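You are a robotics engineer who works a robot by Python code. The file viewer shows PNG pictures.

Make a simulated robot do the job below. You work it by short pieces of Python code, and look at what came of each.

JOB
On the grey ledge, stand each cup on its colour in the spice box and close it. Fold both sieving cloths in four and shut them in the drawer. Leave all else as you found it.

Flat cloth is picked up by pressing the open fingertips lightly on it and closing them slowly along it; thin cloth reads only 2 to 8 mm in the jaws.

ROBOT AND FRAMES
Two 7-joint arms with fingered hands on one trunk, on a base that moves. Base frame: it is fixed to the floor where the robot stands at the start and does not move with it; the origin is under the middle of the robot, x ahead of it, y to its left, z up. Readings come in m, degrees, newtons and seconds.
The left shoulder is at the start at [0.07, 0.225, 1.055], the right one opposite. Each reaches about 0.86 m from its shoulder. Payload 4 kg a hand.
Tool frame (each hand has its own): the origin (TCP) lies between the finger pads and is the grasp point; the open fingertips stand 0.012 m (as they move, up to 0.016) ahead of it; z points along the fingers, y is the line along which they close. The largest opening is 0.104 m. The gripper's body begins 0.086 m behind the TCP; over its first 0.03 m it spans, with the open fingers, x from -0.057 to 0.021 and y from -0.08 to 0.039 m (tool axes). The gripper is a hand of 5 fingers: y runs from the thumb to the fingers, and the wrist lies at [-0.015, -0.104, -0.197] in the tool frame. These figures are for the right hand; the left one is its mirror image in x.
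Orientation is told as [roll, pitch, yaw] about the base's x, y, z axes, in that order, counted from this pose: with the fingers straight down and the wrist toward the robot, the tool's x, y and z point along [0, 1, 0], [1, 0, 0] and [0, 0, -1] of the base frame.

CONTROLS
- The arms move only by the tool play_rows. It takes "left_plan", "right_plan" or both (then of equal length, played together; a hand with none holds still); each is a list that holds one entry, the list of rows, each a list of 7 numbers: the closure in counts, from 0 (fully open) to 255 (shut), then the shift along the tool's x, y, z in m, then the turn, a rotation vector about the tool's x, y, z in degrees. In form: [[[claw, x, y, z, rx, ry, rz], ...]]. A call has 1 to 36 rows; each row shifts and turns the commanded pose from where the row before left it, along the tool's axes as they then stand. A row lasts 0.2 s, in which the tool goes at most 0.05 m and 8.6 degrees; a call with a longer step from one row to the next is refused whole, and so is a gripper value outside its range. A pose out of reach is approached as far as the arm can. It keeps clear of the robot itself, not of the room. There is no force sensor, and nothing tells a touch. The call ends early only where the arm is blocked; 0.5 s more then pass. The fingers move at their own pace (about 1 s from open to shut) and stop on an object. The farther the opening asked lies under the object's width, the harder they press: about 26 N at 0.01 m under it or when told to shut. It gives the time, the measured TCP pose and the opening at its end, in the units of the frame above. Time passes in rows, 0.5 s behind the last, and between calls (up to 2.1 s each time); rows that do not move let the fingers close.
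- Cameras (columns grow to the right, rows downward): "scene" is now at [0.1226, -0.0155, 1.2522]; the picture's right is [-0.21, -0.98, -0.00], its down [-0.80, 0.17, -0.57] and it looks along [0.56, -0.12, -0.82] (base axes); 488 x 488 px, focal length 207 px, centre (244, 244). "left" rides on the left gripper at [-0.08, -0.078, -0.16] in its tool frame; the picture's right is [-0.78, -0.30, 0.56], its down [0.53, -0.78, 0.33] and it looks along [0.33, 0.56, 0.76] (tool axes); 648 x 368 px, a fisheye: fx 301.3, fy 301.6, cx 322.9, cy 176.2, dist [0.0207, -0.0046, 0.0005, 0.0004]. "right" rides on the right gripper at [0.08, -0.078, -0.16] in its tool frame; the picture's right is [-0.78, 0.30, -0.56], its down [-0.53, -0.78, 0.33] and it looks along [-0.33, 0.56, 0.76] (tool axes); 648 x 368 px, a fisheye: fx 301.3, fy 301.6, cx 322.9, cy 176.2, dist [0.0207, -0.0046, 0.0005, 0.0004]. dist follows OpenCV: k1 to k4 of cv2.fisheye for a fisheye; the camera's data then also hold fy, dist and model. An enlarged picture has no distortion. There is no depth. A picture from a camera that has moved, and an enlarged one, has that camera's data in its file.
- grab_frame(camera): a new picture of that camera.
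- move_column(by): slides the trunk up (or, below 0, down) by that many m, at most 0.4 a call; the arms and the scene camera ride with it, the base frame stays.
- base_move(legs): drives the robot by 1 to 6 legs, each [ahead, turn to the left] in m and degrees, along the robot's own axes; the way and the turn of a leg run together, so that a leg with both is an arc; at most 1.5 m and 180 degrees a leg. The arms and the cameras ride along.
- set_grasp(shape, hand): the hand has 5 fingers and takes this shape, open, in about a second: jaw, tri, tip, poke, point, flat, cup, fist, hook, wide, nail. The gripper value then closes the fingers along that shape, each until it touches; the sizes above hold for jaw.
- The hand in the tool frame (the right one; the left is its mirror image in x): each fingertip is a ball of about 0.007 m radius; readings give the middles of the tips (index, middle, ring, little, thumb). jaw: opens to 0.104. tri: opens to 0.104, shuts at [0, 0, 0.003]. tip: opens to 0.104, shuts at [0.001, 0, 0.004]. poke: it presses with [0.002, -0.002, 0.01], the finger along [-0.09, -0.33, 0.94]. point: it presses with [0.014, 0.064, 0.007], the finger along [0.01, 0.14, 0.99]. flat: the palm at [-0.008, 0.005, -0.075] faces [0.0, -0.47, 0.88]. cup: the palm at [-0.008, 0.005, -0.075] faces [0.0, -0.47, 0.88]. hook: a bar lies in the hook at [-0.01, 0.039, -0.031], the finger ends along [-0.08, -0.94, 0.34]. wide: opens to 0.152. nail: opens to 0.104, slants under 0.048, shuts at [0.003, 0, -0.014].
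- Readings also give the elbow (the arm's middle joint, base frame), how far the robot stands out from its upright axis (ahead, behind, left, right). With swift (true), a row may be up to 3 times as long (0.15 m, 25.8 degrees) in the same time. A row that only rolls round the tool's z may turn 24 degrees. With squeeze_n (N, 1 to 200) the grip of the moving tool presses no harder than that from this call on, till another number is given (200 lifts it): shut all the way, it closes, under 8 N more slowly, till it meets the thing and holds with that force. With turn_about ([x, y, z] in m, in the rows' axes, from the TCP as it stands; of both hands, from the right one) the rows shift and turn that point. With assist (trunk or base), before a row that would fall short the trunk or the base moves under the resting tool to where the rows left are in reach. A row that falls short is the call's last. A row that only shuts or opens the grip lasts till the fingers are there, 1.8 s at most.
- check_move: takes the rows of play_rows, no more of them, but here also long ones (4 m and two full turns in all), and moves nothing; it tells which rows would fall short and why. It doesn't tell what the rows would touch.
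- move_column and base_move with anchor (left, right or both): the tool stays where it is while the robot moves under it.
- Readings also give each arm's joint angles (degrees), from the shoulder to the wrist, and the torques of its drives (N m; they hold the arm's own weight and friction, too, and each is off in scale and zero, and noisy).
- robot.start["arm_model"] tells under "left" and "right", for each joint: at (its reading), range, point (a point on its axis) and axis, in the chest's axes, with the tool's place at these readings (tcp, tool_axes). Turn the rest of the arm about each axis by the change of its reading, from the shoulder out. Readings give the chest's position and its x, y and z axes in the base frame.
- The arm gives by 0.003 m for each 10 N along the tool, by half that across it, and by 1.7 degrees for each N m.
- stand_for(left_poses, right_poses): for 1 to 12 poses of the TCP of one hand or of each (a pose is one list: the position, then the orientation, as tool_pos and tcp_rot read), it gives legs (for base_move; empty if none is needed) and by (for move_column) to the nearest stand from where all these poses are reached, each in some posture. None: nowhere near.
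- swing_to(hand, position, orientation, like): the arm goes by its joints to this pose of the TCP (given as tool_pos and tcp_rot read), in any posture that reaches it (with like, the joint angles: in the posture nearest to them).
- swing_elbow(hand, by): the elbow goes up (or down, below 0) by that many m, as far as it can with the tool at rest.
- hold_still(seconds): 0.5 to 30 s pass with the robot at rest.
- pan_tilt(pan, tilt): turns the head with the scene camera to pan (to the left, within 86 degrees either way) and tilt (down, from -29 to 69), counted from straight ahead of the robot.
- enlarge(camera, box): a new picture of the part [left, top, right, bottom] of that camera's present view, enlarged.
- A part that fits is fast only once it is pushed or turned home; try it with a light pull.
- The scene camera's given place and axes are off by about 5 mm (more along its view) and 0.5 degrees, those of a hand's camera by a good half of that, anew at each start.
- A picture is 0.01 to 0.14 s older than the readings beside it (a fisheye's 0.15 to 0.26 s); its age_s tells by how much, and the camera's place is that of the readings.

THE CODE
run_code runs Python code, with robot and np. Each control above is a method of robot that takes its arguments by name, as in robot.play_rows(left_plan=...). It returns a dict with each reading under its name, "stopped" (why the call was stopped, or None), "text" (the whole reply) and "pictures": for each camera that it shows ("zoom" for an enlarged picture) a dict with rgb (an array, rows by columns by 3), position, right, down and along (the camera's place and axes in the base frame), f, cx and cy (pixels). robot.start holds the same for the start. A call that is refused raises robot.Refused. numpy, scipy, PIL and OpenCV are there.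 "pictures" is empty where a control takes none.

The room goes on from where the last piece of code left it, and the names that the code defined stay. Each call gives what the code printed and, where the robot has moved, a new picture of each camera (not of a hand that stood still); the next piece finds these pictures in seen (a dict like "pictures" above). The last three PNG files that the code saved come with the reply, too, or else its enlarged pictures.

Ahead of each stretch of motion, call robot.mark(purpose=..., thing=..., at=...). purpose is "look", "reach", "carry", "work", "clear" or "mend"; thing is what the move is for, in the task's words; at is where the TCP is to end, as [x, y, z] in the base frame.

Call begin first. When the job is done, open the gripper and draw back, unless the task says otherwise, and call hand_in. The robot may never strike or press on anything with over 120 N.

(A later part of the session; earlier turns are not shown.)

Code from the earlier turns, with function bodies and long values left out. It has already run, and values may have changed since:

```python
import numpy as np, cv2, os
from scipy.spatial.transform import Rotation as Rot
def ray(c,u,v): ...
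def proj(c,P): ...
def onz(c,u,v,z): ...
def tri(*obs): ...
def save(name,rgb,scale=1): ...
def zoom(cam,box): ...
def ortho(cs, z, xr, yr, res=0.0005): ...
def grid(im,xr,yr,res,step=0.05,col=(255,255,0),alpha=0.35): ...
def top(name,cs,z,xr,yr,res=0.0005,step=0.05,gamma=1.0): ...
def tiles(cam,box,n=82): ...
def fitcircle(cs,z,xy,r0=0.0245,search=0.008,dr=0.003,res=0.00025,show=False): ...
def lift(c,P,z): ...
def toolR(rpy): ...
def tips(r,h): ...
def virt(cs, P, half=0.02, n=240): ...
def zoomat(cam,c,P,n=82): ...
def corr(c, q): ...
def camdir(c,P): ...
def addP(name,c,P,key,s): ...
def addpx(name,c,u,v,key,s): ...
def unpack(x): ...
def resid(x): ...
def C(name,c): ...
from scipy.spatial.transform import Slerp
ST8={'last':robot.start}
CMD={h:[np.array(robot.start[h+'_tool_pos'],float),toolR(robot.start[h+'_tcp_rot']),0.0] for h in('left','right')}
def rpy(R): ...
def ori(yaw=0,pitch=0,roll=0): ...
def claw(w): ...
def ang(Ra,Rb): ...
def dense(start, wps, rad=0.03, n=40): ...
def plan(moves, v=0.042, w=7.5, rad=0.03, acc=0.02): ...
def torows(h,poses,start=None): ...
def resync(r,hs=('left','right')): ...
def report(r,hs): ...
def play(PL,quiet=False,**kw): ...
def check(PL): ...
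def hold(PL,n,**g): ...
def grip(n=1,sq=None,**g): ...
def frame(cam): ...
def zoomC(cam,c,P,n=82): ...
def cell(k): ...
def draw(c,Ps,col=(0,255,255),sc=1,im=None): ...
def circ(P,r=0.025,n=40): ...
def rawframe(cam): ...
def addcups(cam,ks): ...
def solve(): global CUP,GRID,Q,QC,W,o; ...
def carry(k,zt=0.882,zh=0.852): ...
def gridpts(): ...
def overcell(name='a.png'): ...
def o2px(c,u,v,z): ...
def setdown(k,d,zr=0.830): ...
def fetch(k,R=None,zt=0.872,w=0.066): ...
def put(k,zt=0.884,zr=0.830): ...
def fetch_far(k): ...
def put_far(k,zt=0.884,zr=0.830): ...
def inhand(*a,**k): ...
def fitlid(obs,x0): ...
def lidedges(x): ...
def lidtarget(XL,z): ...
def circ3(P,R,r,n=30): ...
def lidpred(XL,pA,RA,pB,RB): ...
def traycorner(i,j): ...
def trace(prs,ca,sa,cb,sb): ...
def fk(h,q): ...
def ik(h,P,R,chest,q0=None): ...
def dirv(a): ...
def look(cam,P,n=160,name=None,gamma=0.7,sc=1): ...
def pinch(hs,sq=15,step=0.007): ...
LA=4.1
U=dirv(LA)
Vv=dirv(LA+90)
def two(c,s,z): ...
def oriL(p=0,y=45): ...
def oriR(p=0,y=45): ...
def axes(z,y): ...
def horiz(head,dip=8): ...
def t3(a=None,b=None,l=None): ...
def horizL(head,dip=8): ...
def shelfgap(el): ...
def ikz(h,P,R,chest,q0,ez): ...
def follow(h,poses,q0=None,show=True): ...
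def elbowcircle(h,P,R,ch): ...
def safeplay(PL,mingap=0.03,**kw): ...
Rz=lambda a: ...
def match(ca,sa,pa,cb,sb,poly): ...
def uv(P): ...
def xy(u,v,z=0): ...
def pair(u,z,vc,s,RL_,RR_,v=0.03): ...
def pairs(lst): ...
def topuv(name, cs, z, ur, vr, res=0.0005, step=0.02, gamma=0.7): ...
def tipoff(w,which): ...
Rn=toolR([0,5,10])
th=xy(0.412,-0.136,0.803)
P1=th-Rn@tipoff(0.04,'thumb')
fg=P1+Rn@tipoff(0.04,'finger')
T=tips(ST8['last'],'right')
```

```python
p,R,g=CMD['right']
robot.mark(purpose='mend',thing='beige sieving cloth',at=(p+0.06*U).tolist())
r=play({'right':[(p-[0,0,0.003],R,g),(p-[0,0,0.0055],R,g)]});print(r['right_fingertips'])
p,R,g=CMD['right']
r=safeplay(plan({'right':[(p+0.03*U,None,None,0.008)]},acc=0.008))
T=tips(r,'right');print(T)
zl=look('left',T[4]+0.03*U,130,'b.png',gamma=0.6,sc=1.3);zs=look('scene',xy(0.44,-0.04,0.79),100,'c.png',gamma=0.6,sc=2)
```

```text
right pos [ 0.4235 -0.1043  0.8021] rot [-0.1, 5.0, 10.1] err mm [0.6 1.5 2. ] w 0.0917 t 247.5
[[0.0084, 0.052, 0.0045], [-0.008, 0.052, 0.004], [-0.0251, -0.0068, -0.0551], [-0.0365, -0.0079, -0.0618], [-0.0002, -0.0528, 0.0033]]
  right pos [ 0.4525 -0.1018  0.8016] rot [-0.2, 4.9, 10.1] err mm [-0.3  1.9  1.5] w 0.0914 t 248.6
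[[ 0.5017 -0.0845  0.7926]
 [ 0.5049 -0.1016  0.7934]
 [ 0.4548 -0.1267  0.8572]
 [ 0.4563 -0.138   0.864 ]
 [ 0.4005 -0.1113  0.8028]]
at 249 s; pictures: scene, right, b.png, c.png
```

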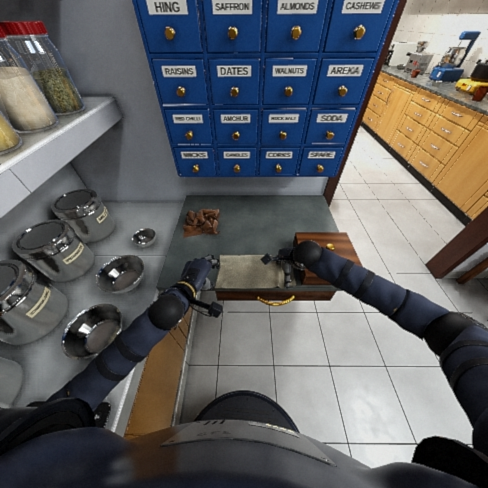

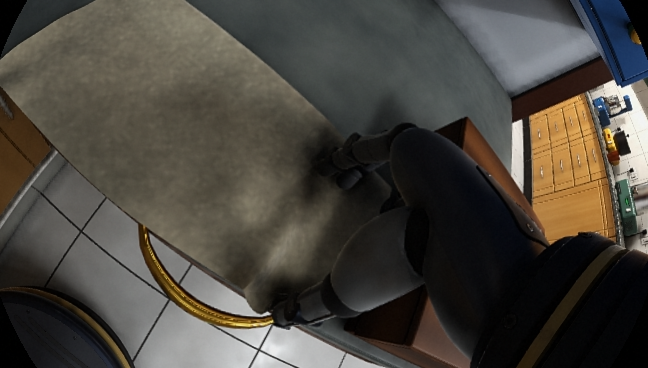

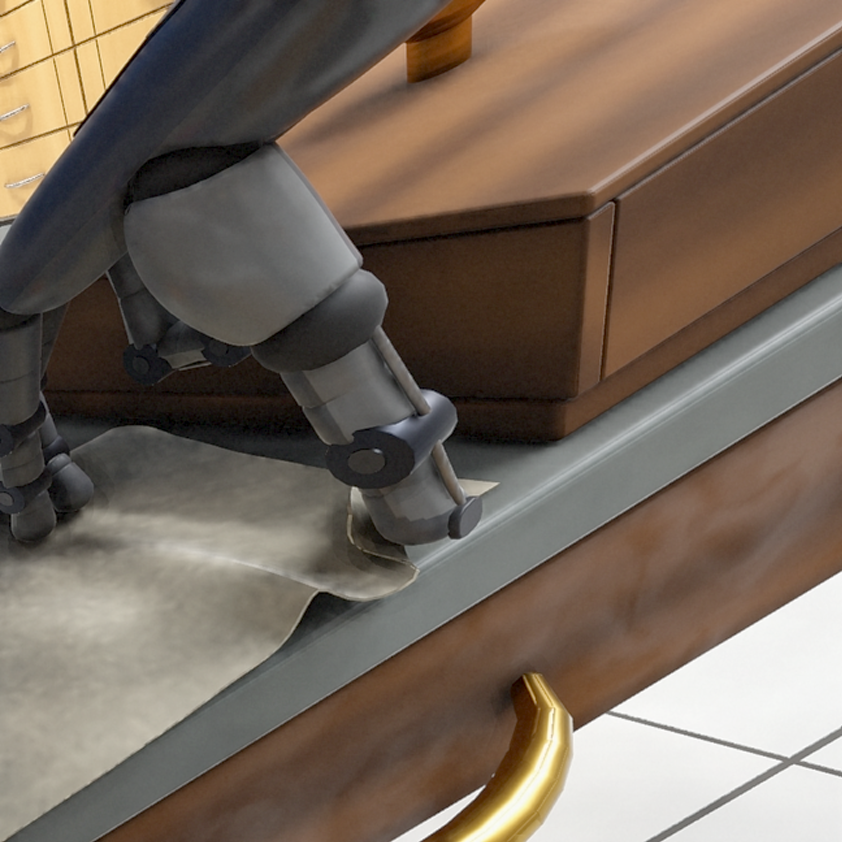

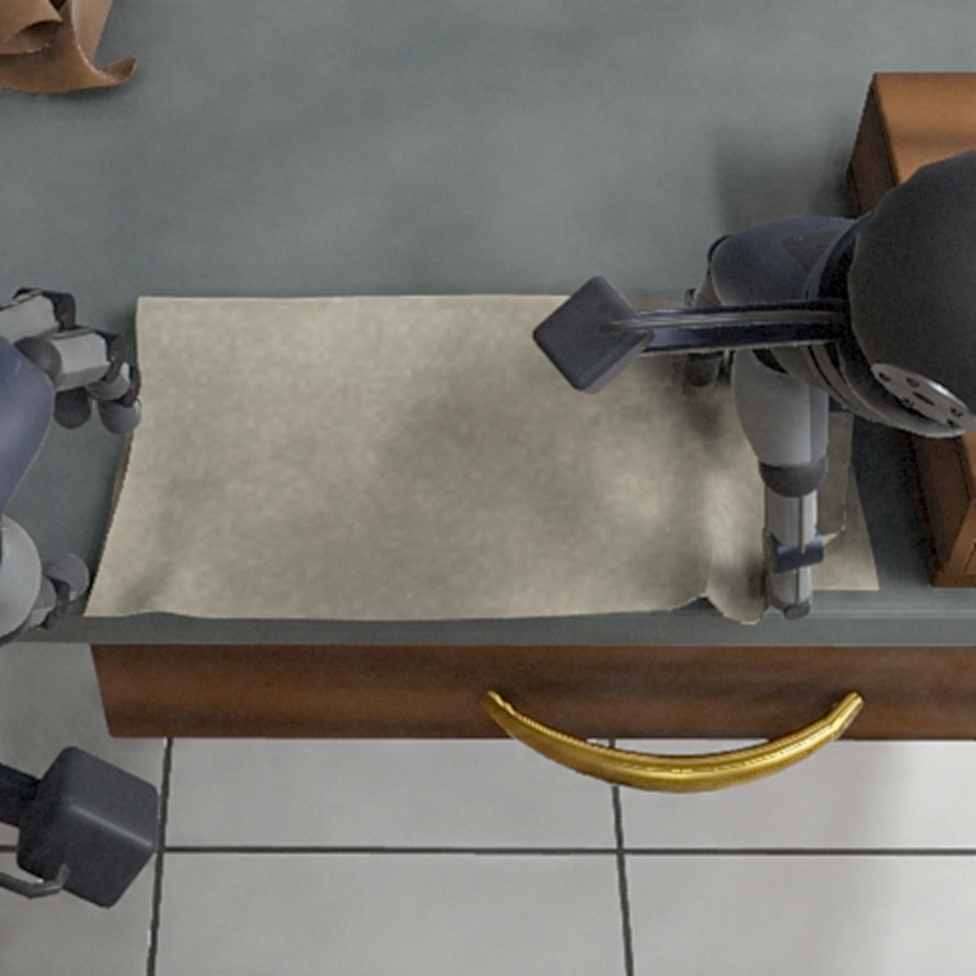

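```python
p,R,g=CMD['right']
r=safeplay(plan({'right':[(p+0.022*U,None,None,0.008)]},acc=0.008))
p,R,g=CMD['right'];up=np.array([0,0,1.])
th=p+R@tipoff(0.09,'thumb')+0.007*up
r=play({'right':[(p+0.007*up,R,g)]+[(th-R@tipoff(w,'thumb'),R,claw(w)) for w in (0.078,0.064,0.052,0.042)]})
p,R,g=CMD['right'];fg=p+R@tipoff(0.042,'finger');fg[2]=0.7895;print(uv(fg))
r=play({'right':[(fg+dz*up-R@tipoff(0.042,'finger'),R,g) for dz in (0.005,0.0)]})
look('left',th,90,'a.png',gamma=0.6)
rows=[]
for k,w in enumerate((0.048,0.056,0.064,0.072)):
    Rk=toolR([0,5+2.5*(k+1),10]);rows.append((fg-Rk@tipoff(w,'finger'),Rk,claw(w)))
r=play({'right':rows});T=tips(r,'right');print(T)
zl=look('left',T[4]+0.03*U,110,'b.png',gamma=0.6,sc=1.3);zb=look('right',T[4]+0.03*U,200,'c.png',gamma=0.6,sc=1.3)
```

```text
right pos [ 0.4754 -0.1006  0.8024] rot [-0.1, 4.8, 10.1] err mm [0.7 1.5 2.3] w 0.0927 t 249.9
  right pos [ 0.4518 -0.1053  0.8095] rot [-0.1, 5.1, 10.1] err mm [0.6 0.9 0.3] w 0.0426 t 251.5
[ 0.4698 -0.1354]
  right pos [ 0.4524 -0.1046  0.7994] rot [0.0, 4.7, 10.1] err mm [1.2 1.6 3.5] w 0.0426 t 252.4
  right pos [ 0.4399 -0.1058  0.8077] rot [-0.2, 14.2, 10.0] err mm [1.5 2.7 3.2] w 0.0729 t 253.7
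[[ 0.4801 -0.0898  0.7937]
 [ 0.4845 -0.1068  0.7935]
 [ 0.4511 -0.1291  0.8629]
 [ 0.4536 -0.1402  0.8697]
 [ 0.4017 -0.1127  0.8149]]
at 255 s; pictures: scene, right, a.png, b.png, c.png
```

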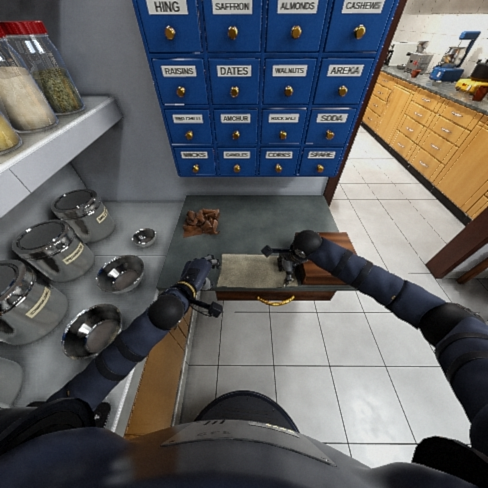

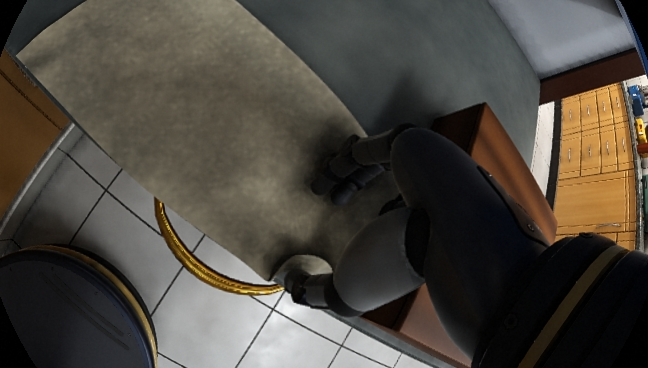

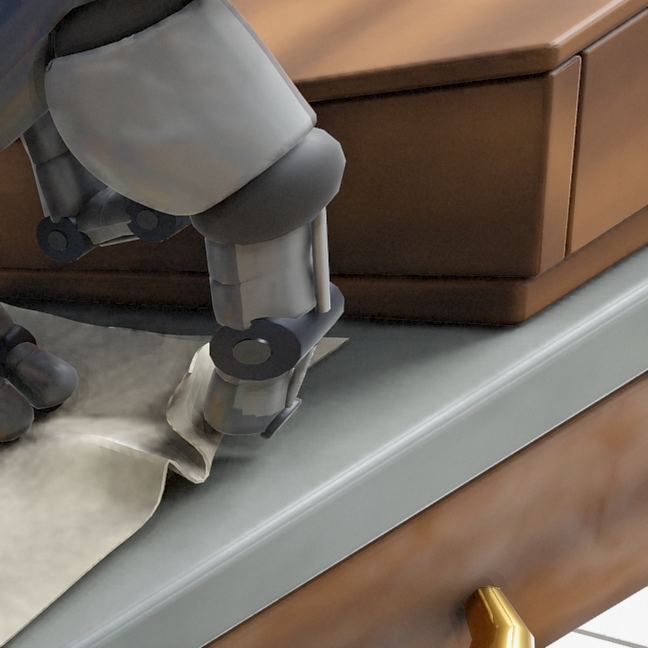

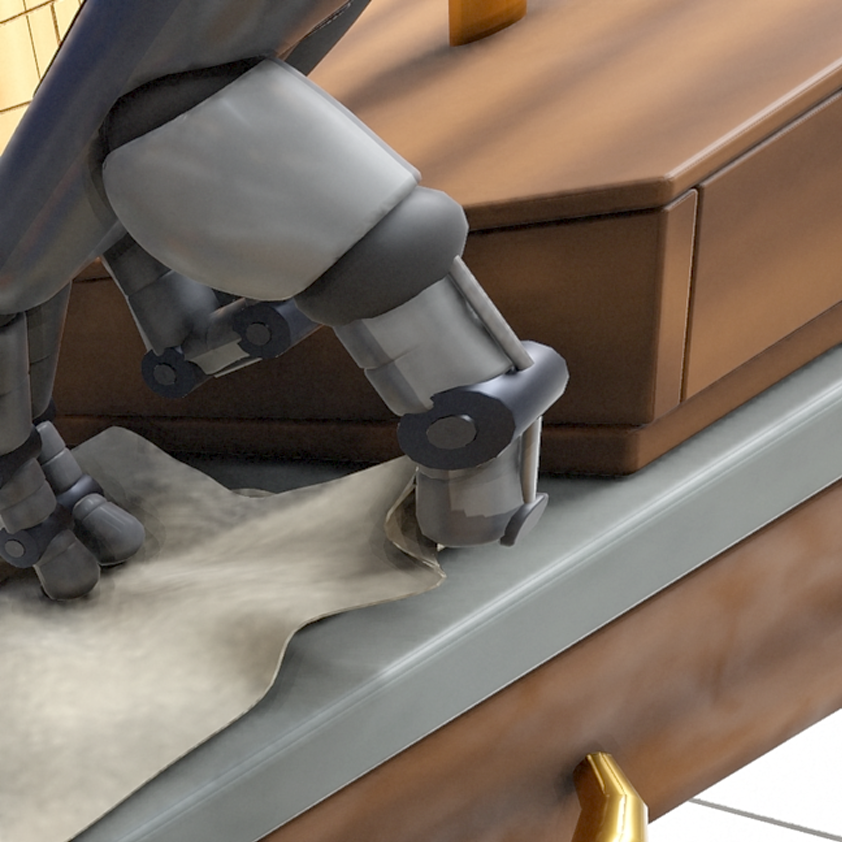

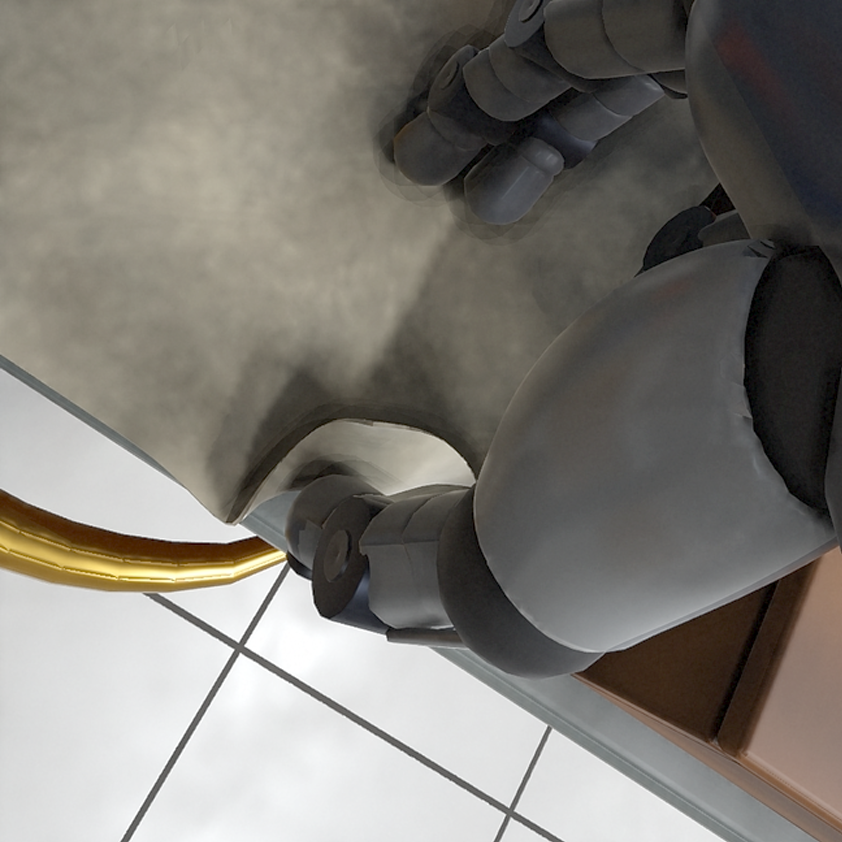

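```python
rows=[]
for k,w in enumerate((0.080,0.088,0.096,0.103)):
    Rk=toolR([0,15+1.5*(k+1),10]);rows.append((fg-Rk@tipoff(w,'finger'),Rk,claw(w)))
r=play({'right':rows});T=tips(r,'right');print(T)
zl=look('left',T[4]+0.04*U,130,'b.png',gamma=0.6,sc=1.3);zb=look('right',T[4]+0.04*U,220,'c.png',gamma=0.6,sc=1.3)
```

```text
right pos [ 0.4266 -0.1096  0.8157] rot [-0.2, 20.6, 10.0] err mm [0.7 1.1 1.5] w 0.0907 t 256.1
[[ 0.4853 -0.0895  0.7925]
 [ 0.4739 -0.1091  0.7931]
 [ 0.4438 -0.1319  0.8698]
 [ 0.4471 -0.1428  0.8764]
 [ 0.374  -0.1189  0.8338]]
at 257 s; pictures: scene, right, b.png, c.png
```

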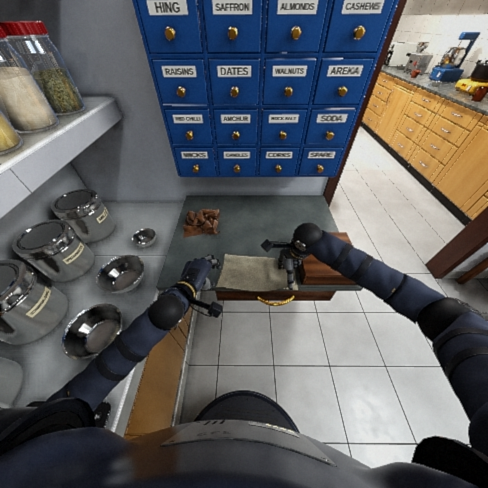

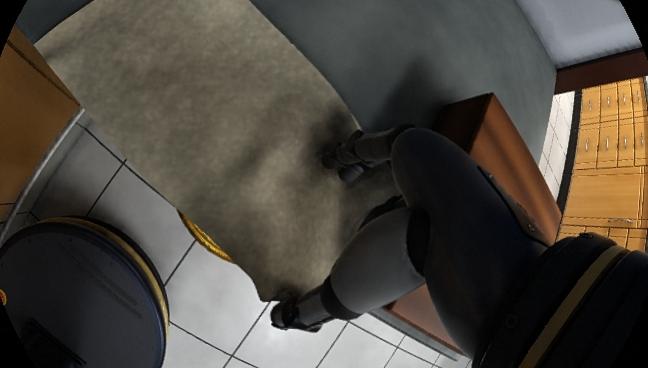

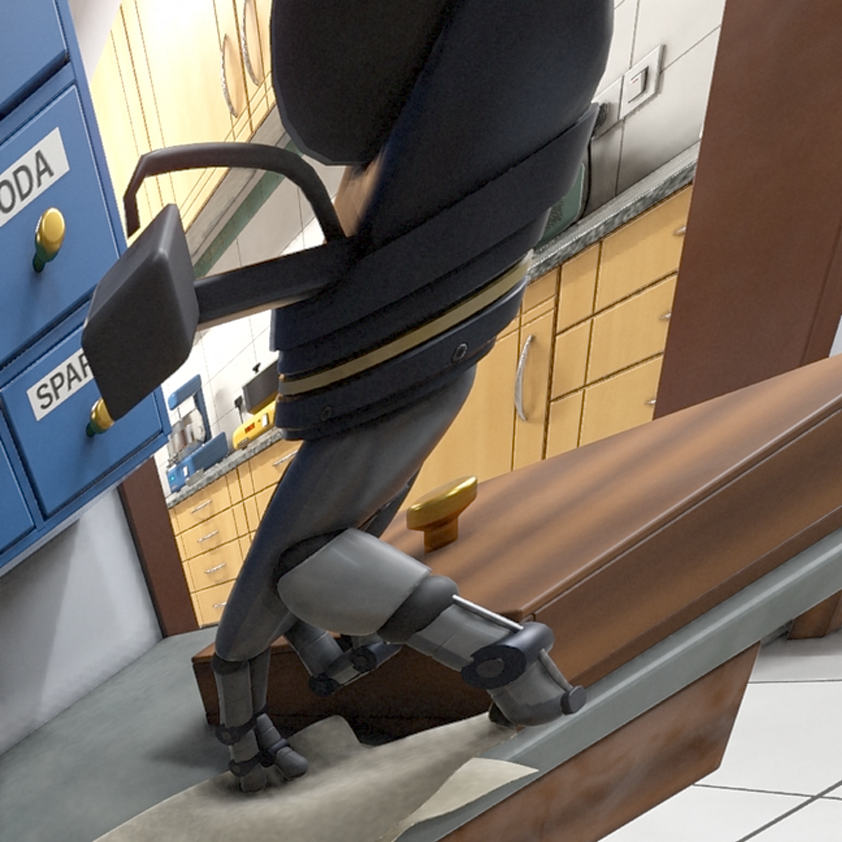

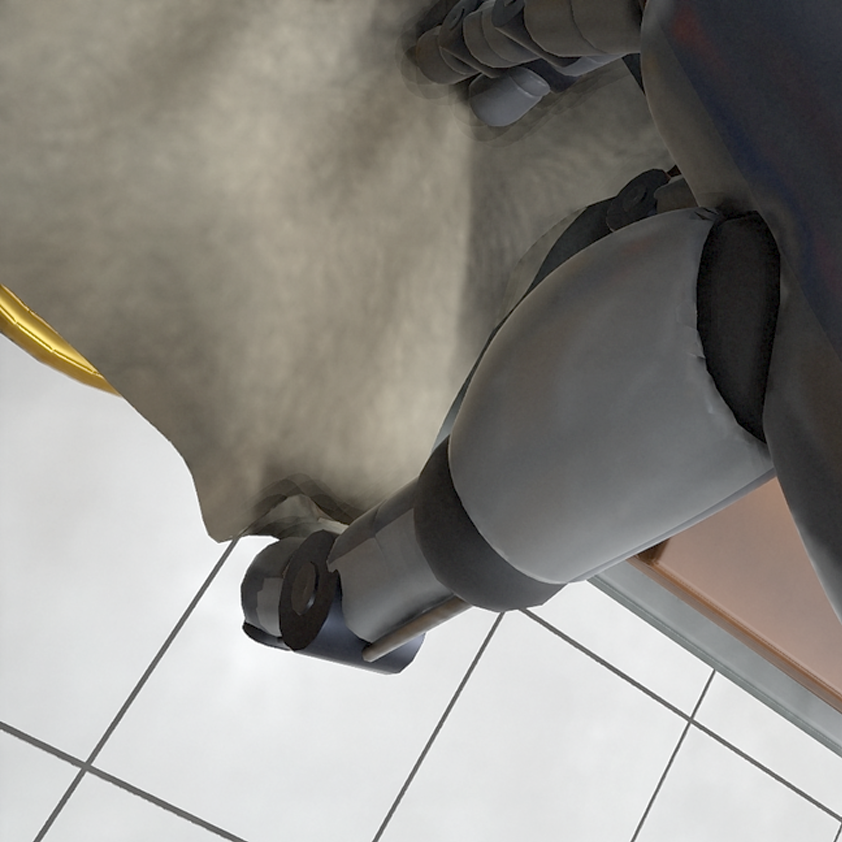

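```python
r=ST8['last'];print(r['right_fingertips'],r['right_joint torques'])
T=tips(r,'right');P=T[4]+np.array([0.008,0,0.0])
zl=look('left',P,62,'a.png',gamma=0.5,sc=1.3);zb=look('right',P,64,'b.png',gamma=0.5,sc=1.3);zs=look('scene',P,45,'c.png',gamma=0.5,sc=1.8)
```

```text
[[0.0096, 0.0655, 0.0001], [-0.0077, 0.0516, 0.0048], [-0.0251, -0.0068, -0.0551], [-0.0365, -0.0079, -0.0618], [0.0, -0.0564, 0.0019]] [13.77, 0.16, 5.19, 2.79, 0.28, -0.17, -0.07]
at 261 s; pictures: a.png, b.png, c.png
```

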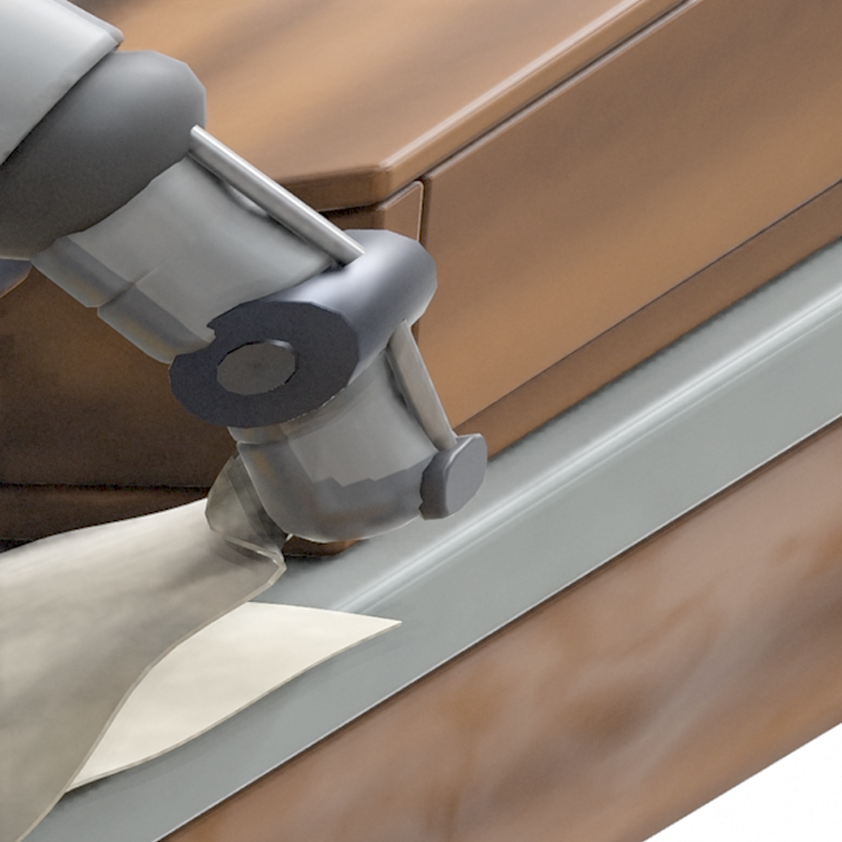

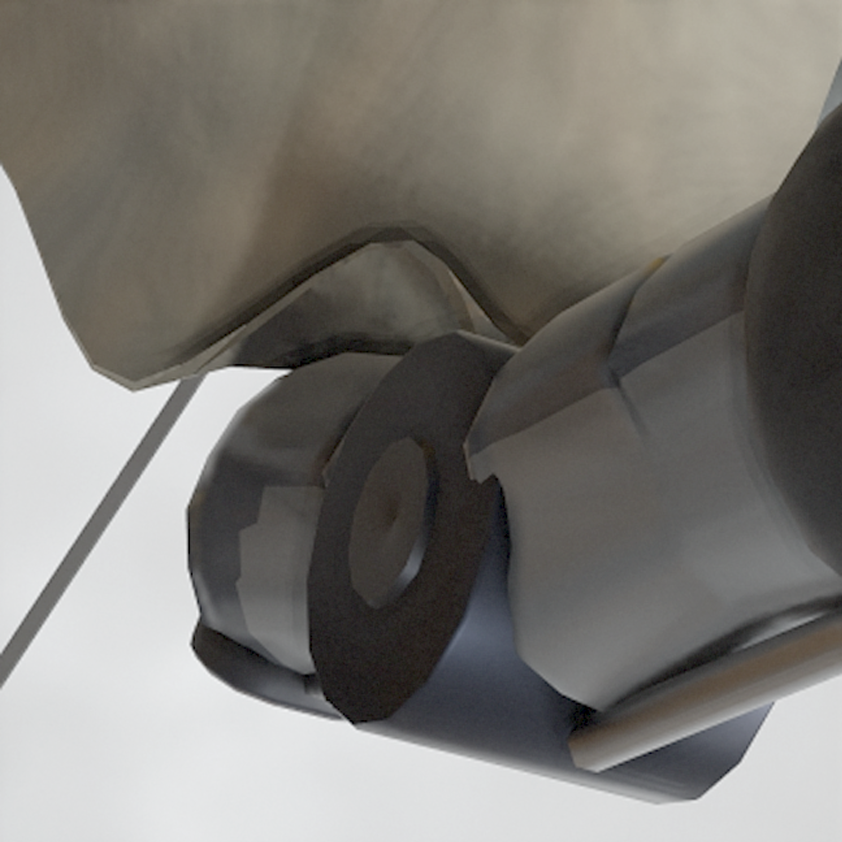

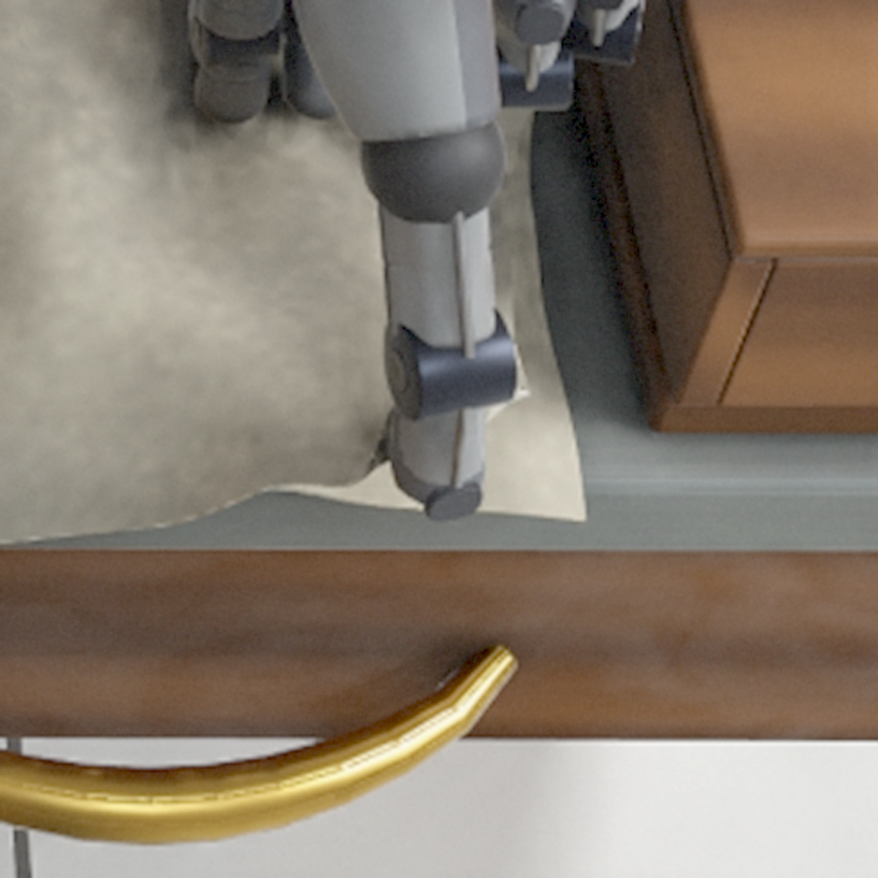

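```python
def handpts(h,P,R):
    s=-1 if h=='left' else 1
    pts=[((0,0,0),0.02),((0,0.035,-0.03),0.025),((0,-0.035,-0.03),0.02),((-0.015,0.025,-0.075),0.03),((-0.04,0.0,-0.07),0.025),((0,-0.05,-0.075),0.025),((-0.018,-0.02,-0.11),0.042),((-0.015,-0.06,-0.15),0.045),((-0.015,-0.104,-0.197),0.05),((0.08,-0.078,-0.16),0.035),((0.04,-0.085,-0.175),0.02)]
    return np.array([P+R@(np.array(p)*[s,1,1]) for p,_ in pts]),np.array([r for _,r in pts])
def handgap(a,b):
    A,ra=handpts('left',a[0],a[1]);B,rb=handpts('right',b[0],b[1]);return (np.linalg.norm(A[:,None]-B[None],axis=2)-ra[:,None]-rb[None]).min()
robot.mark(purpose='mend',thing='beige sieving cloth',at=xy(0.42,-0.13,0.85).tolist())
rows=[]
for k,w in enumerate((0.09,0.078,0.066)):
    Rk=toolR([0,18-3*k,10]);rows.append((fg+[0,0,0.002*(k+1)]-Rk@tipoff(w,'finger'),Rk,claw(w)))
r=play({'right':rows})
Rp=ori(45+LA,-42);th=xy(0.402,-0.15,0.822);wq=0.045
p,R,g=CMD['right'];th0=p+R@tipoff(0.066,'thumb');sl=Slerp([0,1],Rot.from_matrix([R,Rp]));WR=[]
for s in (0.25,0.5,0.75,1):
    Rk=sl(s).as_matrix();w=0.066+(wq-0.066)*min(1,2*s);WR.append((th0+(th-th0)*s+[0,0,0.008*np.sin(np.pi*s)]-Rk@tipoff(w,'thumb'),Rk,claw(w),0.03))
RLp=toolR([-35,0,LA-10]);pin=xy(0.462,-0.078,0.7935)
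WL=[(xy(0.42,0.05,0.86),None,claw(0.03)),(xy(0.44,0.0,0.85),RLp,claw(0.015)),(pin+[0,0.025,0.035],None,claw(0.008)),(pin+[0,0.004,0.018],None,claw(0.008),0.015)]
PL=plan({'left':WL,'right':WR},rad=0.02,acc=0.01);print('hand gap',min(handgap(a,b) for a,b in zip(PL['left'],PL['right'])))
r=safeplay(PL);print(tips(r,'left'),tips(r,'right'))
zs=look('scene',xy(0.44,-0.08,0.80),90,'a.png',gamma=0.6,sc=2)
```

```text
right pos [ 0.4404 -0.1062  0.8079] rot [0.0, 12.1, 10.2] err mm [-0.2  1.9  0.2] w 0.0455 t 262.2
hand gap 0.04361497698422405
elbow gap predicted 0.209, worst posture 0.046, end elbow [0.12 0.26 0.91] [ 24.   9. -35.  88.  29. -55.  39.]
  left pos [ 0.4666 -0.0405  0.8108] rot [-35.1, -0.2, -5.9] err mm [ 0.2  0.3 -0.7] w 0.0076 t 267.4
  right pos [ 0.4253 -0.1043  0.8429] rot [0.1, -41.8, 49.0] err mm [ 0.5  1.4 -0.9] w 0.0449 t 267.4
  left elbow [0.13, 0.281, 0.918] gap 0.264
[[ 0.4769 -0.0514  0.8132]
 [ 0.4777 -0.0356  0.8021]
 [ 0.4645  0.0126  0.8426]
 [ 0.465   0.0245  0.841 ]
 [ 0.4544 -0.0407  0.808 ]] [[ 0.4341 -0.0797  0.8597]
 [ 0.4483 -0.0915  0.859 ]
 [ 0.415  -0.1525  0.8801]
 [ 0.4223 -0.1638  0.8839]
 [ 0.4113 -0.12    0.821 ]]
at 267 s; pictures: scene, right, left, a.png
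```

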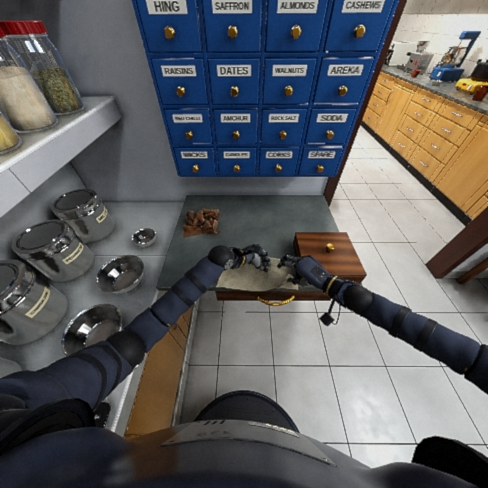

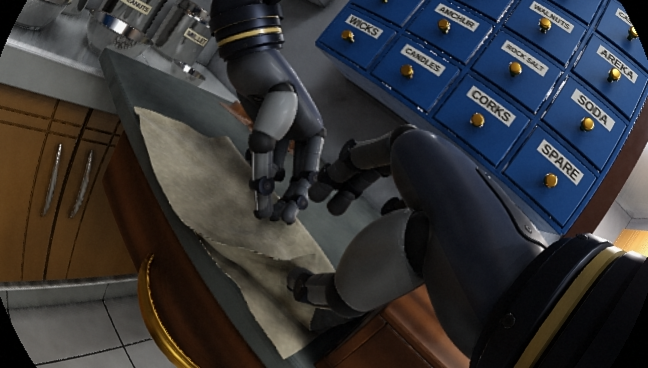

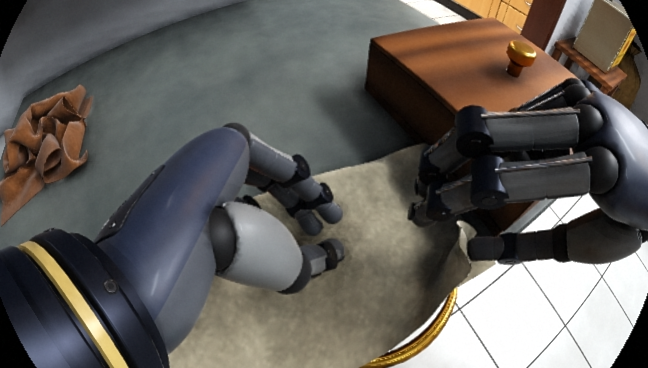

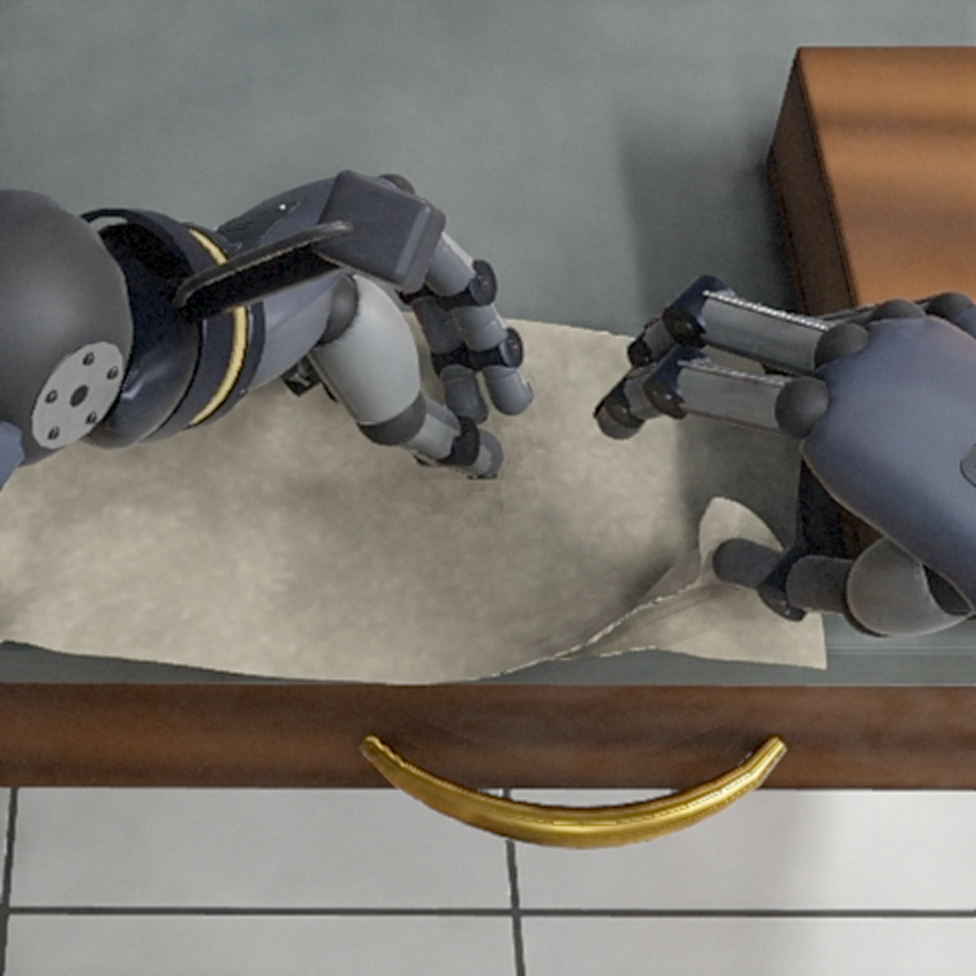

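```python
p,R,g=CMD['left'];r=safeplay(plan({'left':[(p-[0,0,0.0145],None,None,0.006)]},acc=0.008))
p,R,g=CMD['right'];d=-0.6*U-0.66*Vv+np.array([0,0,0.42]);d/=np.linalg.norm(d)
r=safeplay(plan({'right':[(p+0.028*d,None,None,0.007)]},acc=0.008));print(r['left_tool_pos'],r['left_fingertips'],r['right_fingertips'])
T=tips(r,'right')
zs=look('scene',xy(0.43,-0.11,0.80),82,'a.png',gamma=0.6,sc=2);zl=look('left',T[4],110,'b.png',gamma=0.6,sc=1.3);zb=look('right',T[4],120,'c.png',gamma=0.55,sc=1.3)
```

```text
elbow gap predicted 0.265, worst posture 0.136, end elbow [0.13 0.28 0.92] [ 26.  12. -40.  86.  30. -51.  43.]
  left pos [ 0.4678 -0.0408  0.8011] rot [-35.3, -0.7, -5.9] err mm [ 1.4 -0.   4.1] w 0.0083 t 268.5
  left elbow [0.128, 0.28, 0.917] gap 0.265
  right pos [ 0.409  -0.1238  0.8555] rot [0.0, -41.8, 49.0] err mm [-0.2  1.8 -0.2] w 0.0449 t 270.6
[0.4673, -0.0407, 0.8018] [[-0.0094, 0.0114, 0.0037], [0.0093, 0.0108, 0.004], [0.0247, -0.0074, -0.0563], [0.0354, -0.0082, -0.0618], [0.0004, -0.0121, 0.0031]] [[0.0095, 0.0293, 0.0037], [-0.009, 0.0292, 0.0045], [-0.0237, -0.0074, -0.0565], [-0.0367, -0.0076, -0.0619], [0.0, -0.0318, 0.0031]]
at 271 s; pictures: scene, right, left, a.png, b.png, c.png
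```

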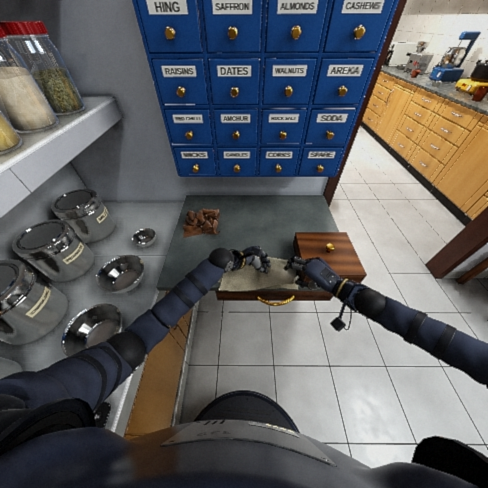

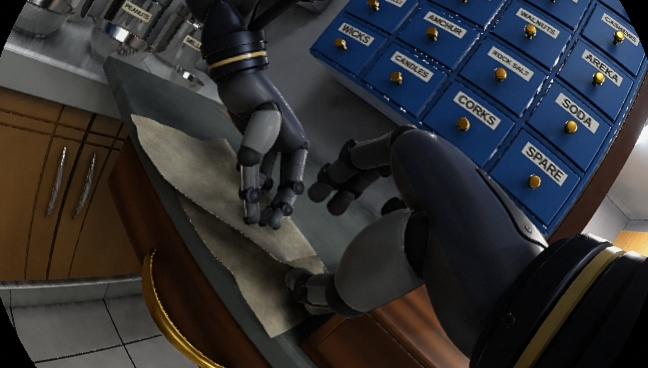

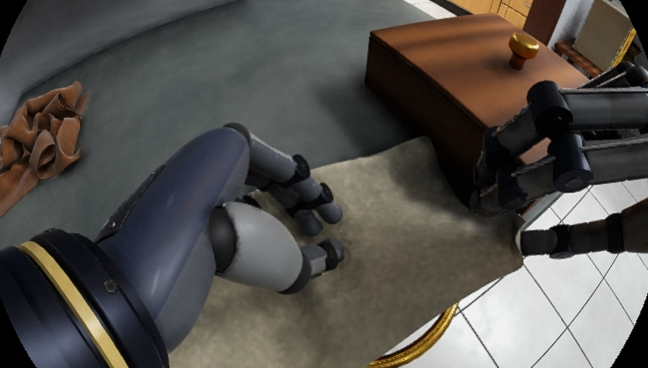

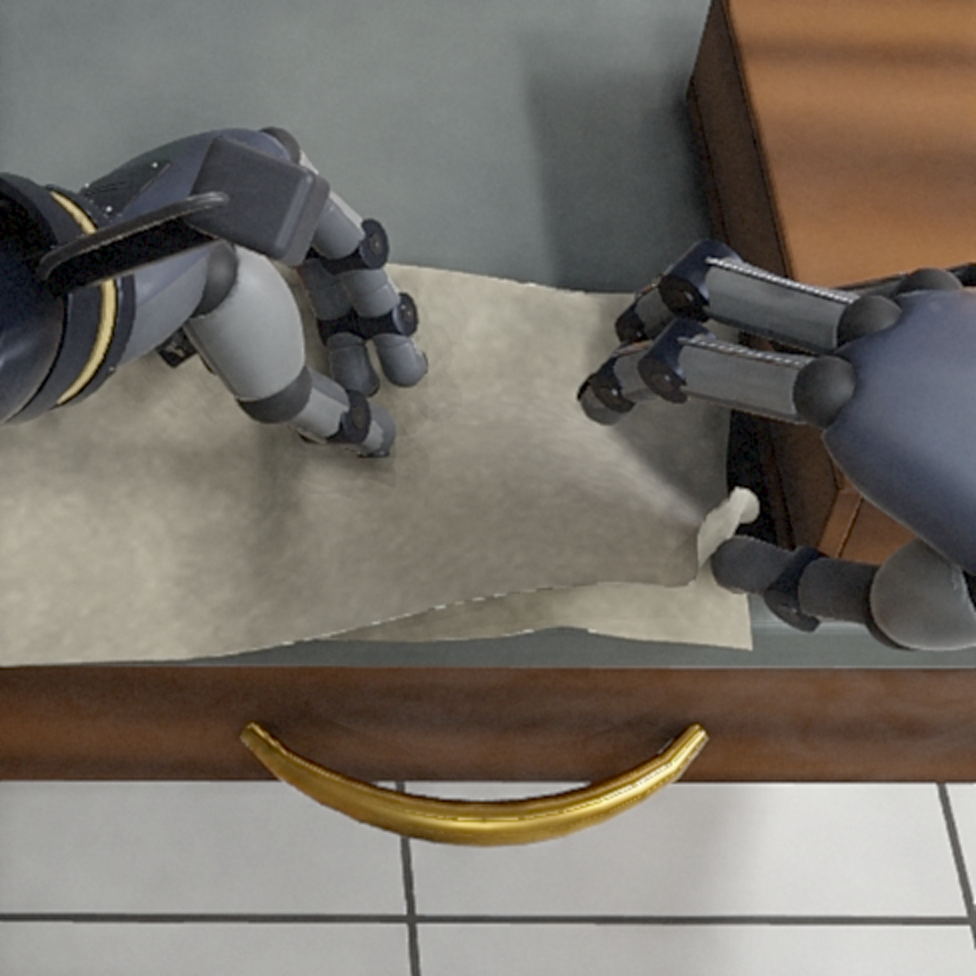

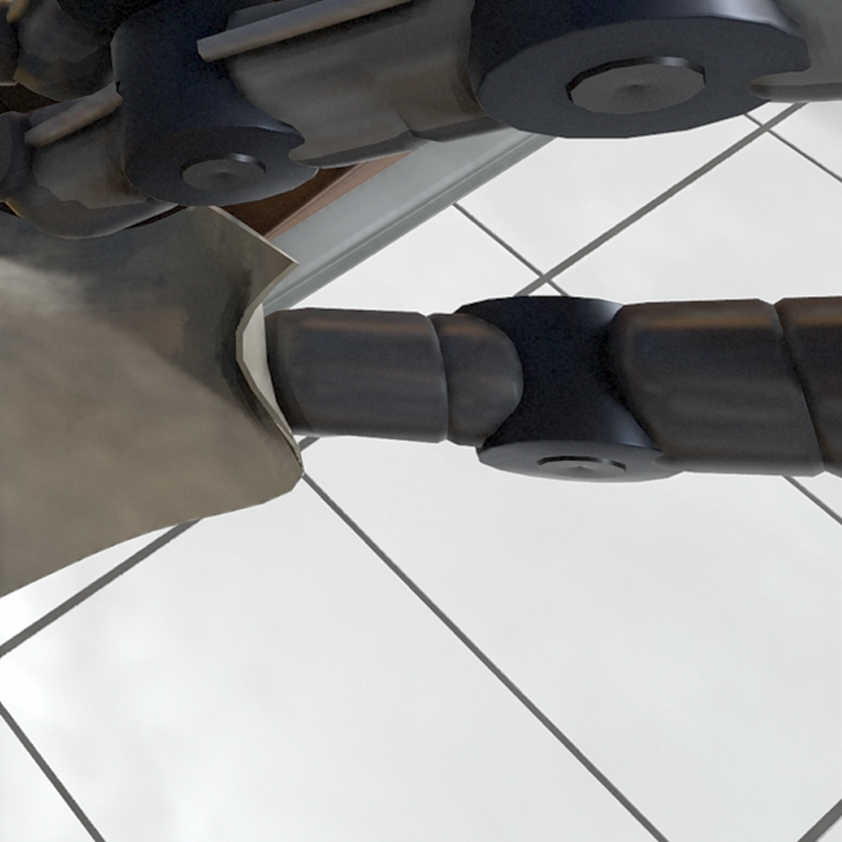

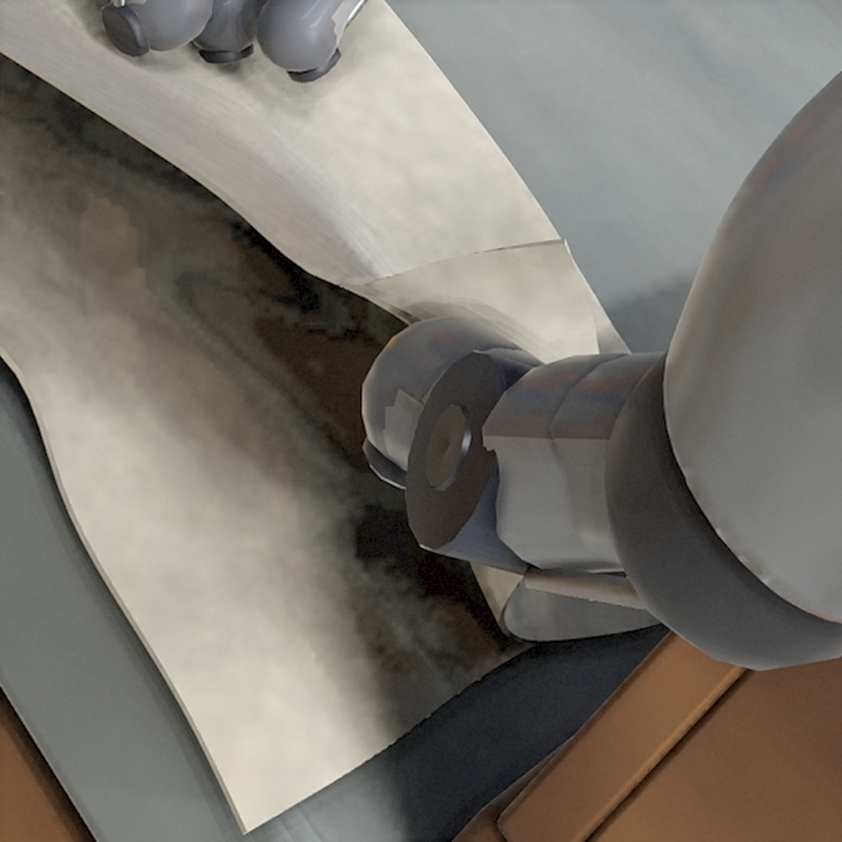

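```python
p,R,g=CMD['right']
r=safeplay(plan({'right':[(p+0.03*d,None,None,0.007)]},acc=0.008));print(r['left_tool_pos'],r['left_fingertips'],r['right_fingertips'],r['right_joint torques'])
T=tips(r,'right')
zs=look('scene',xy(0.43,-0.09,0.80),100,'a.png',gamma=0.6,sc=2);zb=look('right',T[4],150,'c.png',gamma=0.55,sc=1.3)
```

```text
right pos [ 0.3933 -0.1449  0.868 ] rot [0.0, -42.0, 49.0] err mm [ 0.9  2.1 -0.5] w 0.0446 t 272.1
[0.467, -0.0417, 0.8024] [[-0.0094, 0.0114, 0.0037], [0.0093, 0.0108, 0.004], [0.0247, -0.0074, -0.0563], [0.0354, -0.0082, -0.0618], [0.0004, -0.0121, 0.0031]] [[0.0095, 0.0293, 0.0037], [-0.009, 0.0292, 0.0045], [-0.0237, -0.0074, -0.0565], [-0.0367, -0.0076, -0.0619], [-0.0008, -0.0296, 0.0022]] [8.47, 7.86, 6.03, 3.58, 0.3, 1.05, 0.01]
at 272 s; pictures: scene, right, a.png, c.png
```

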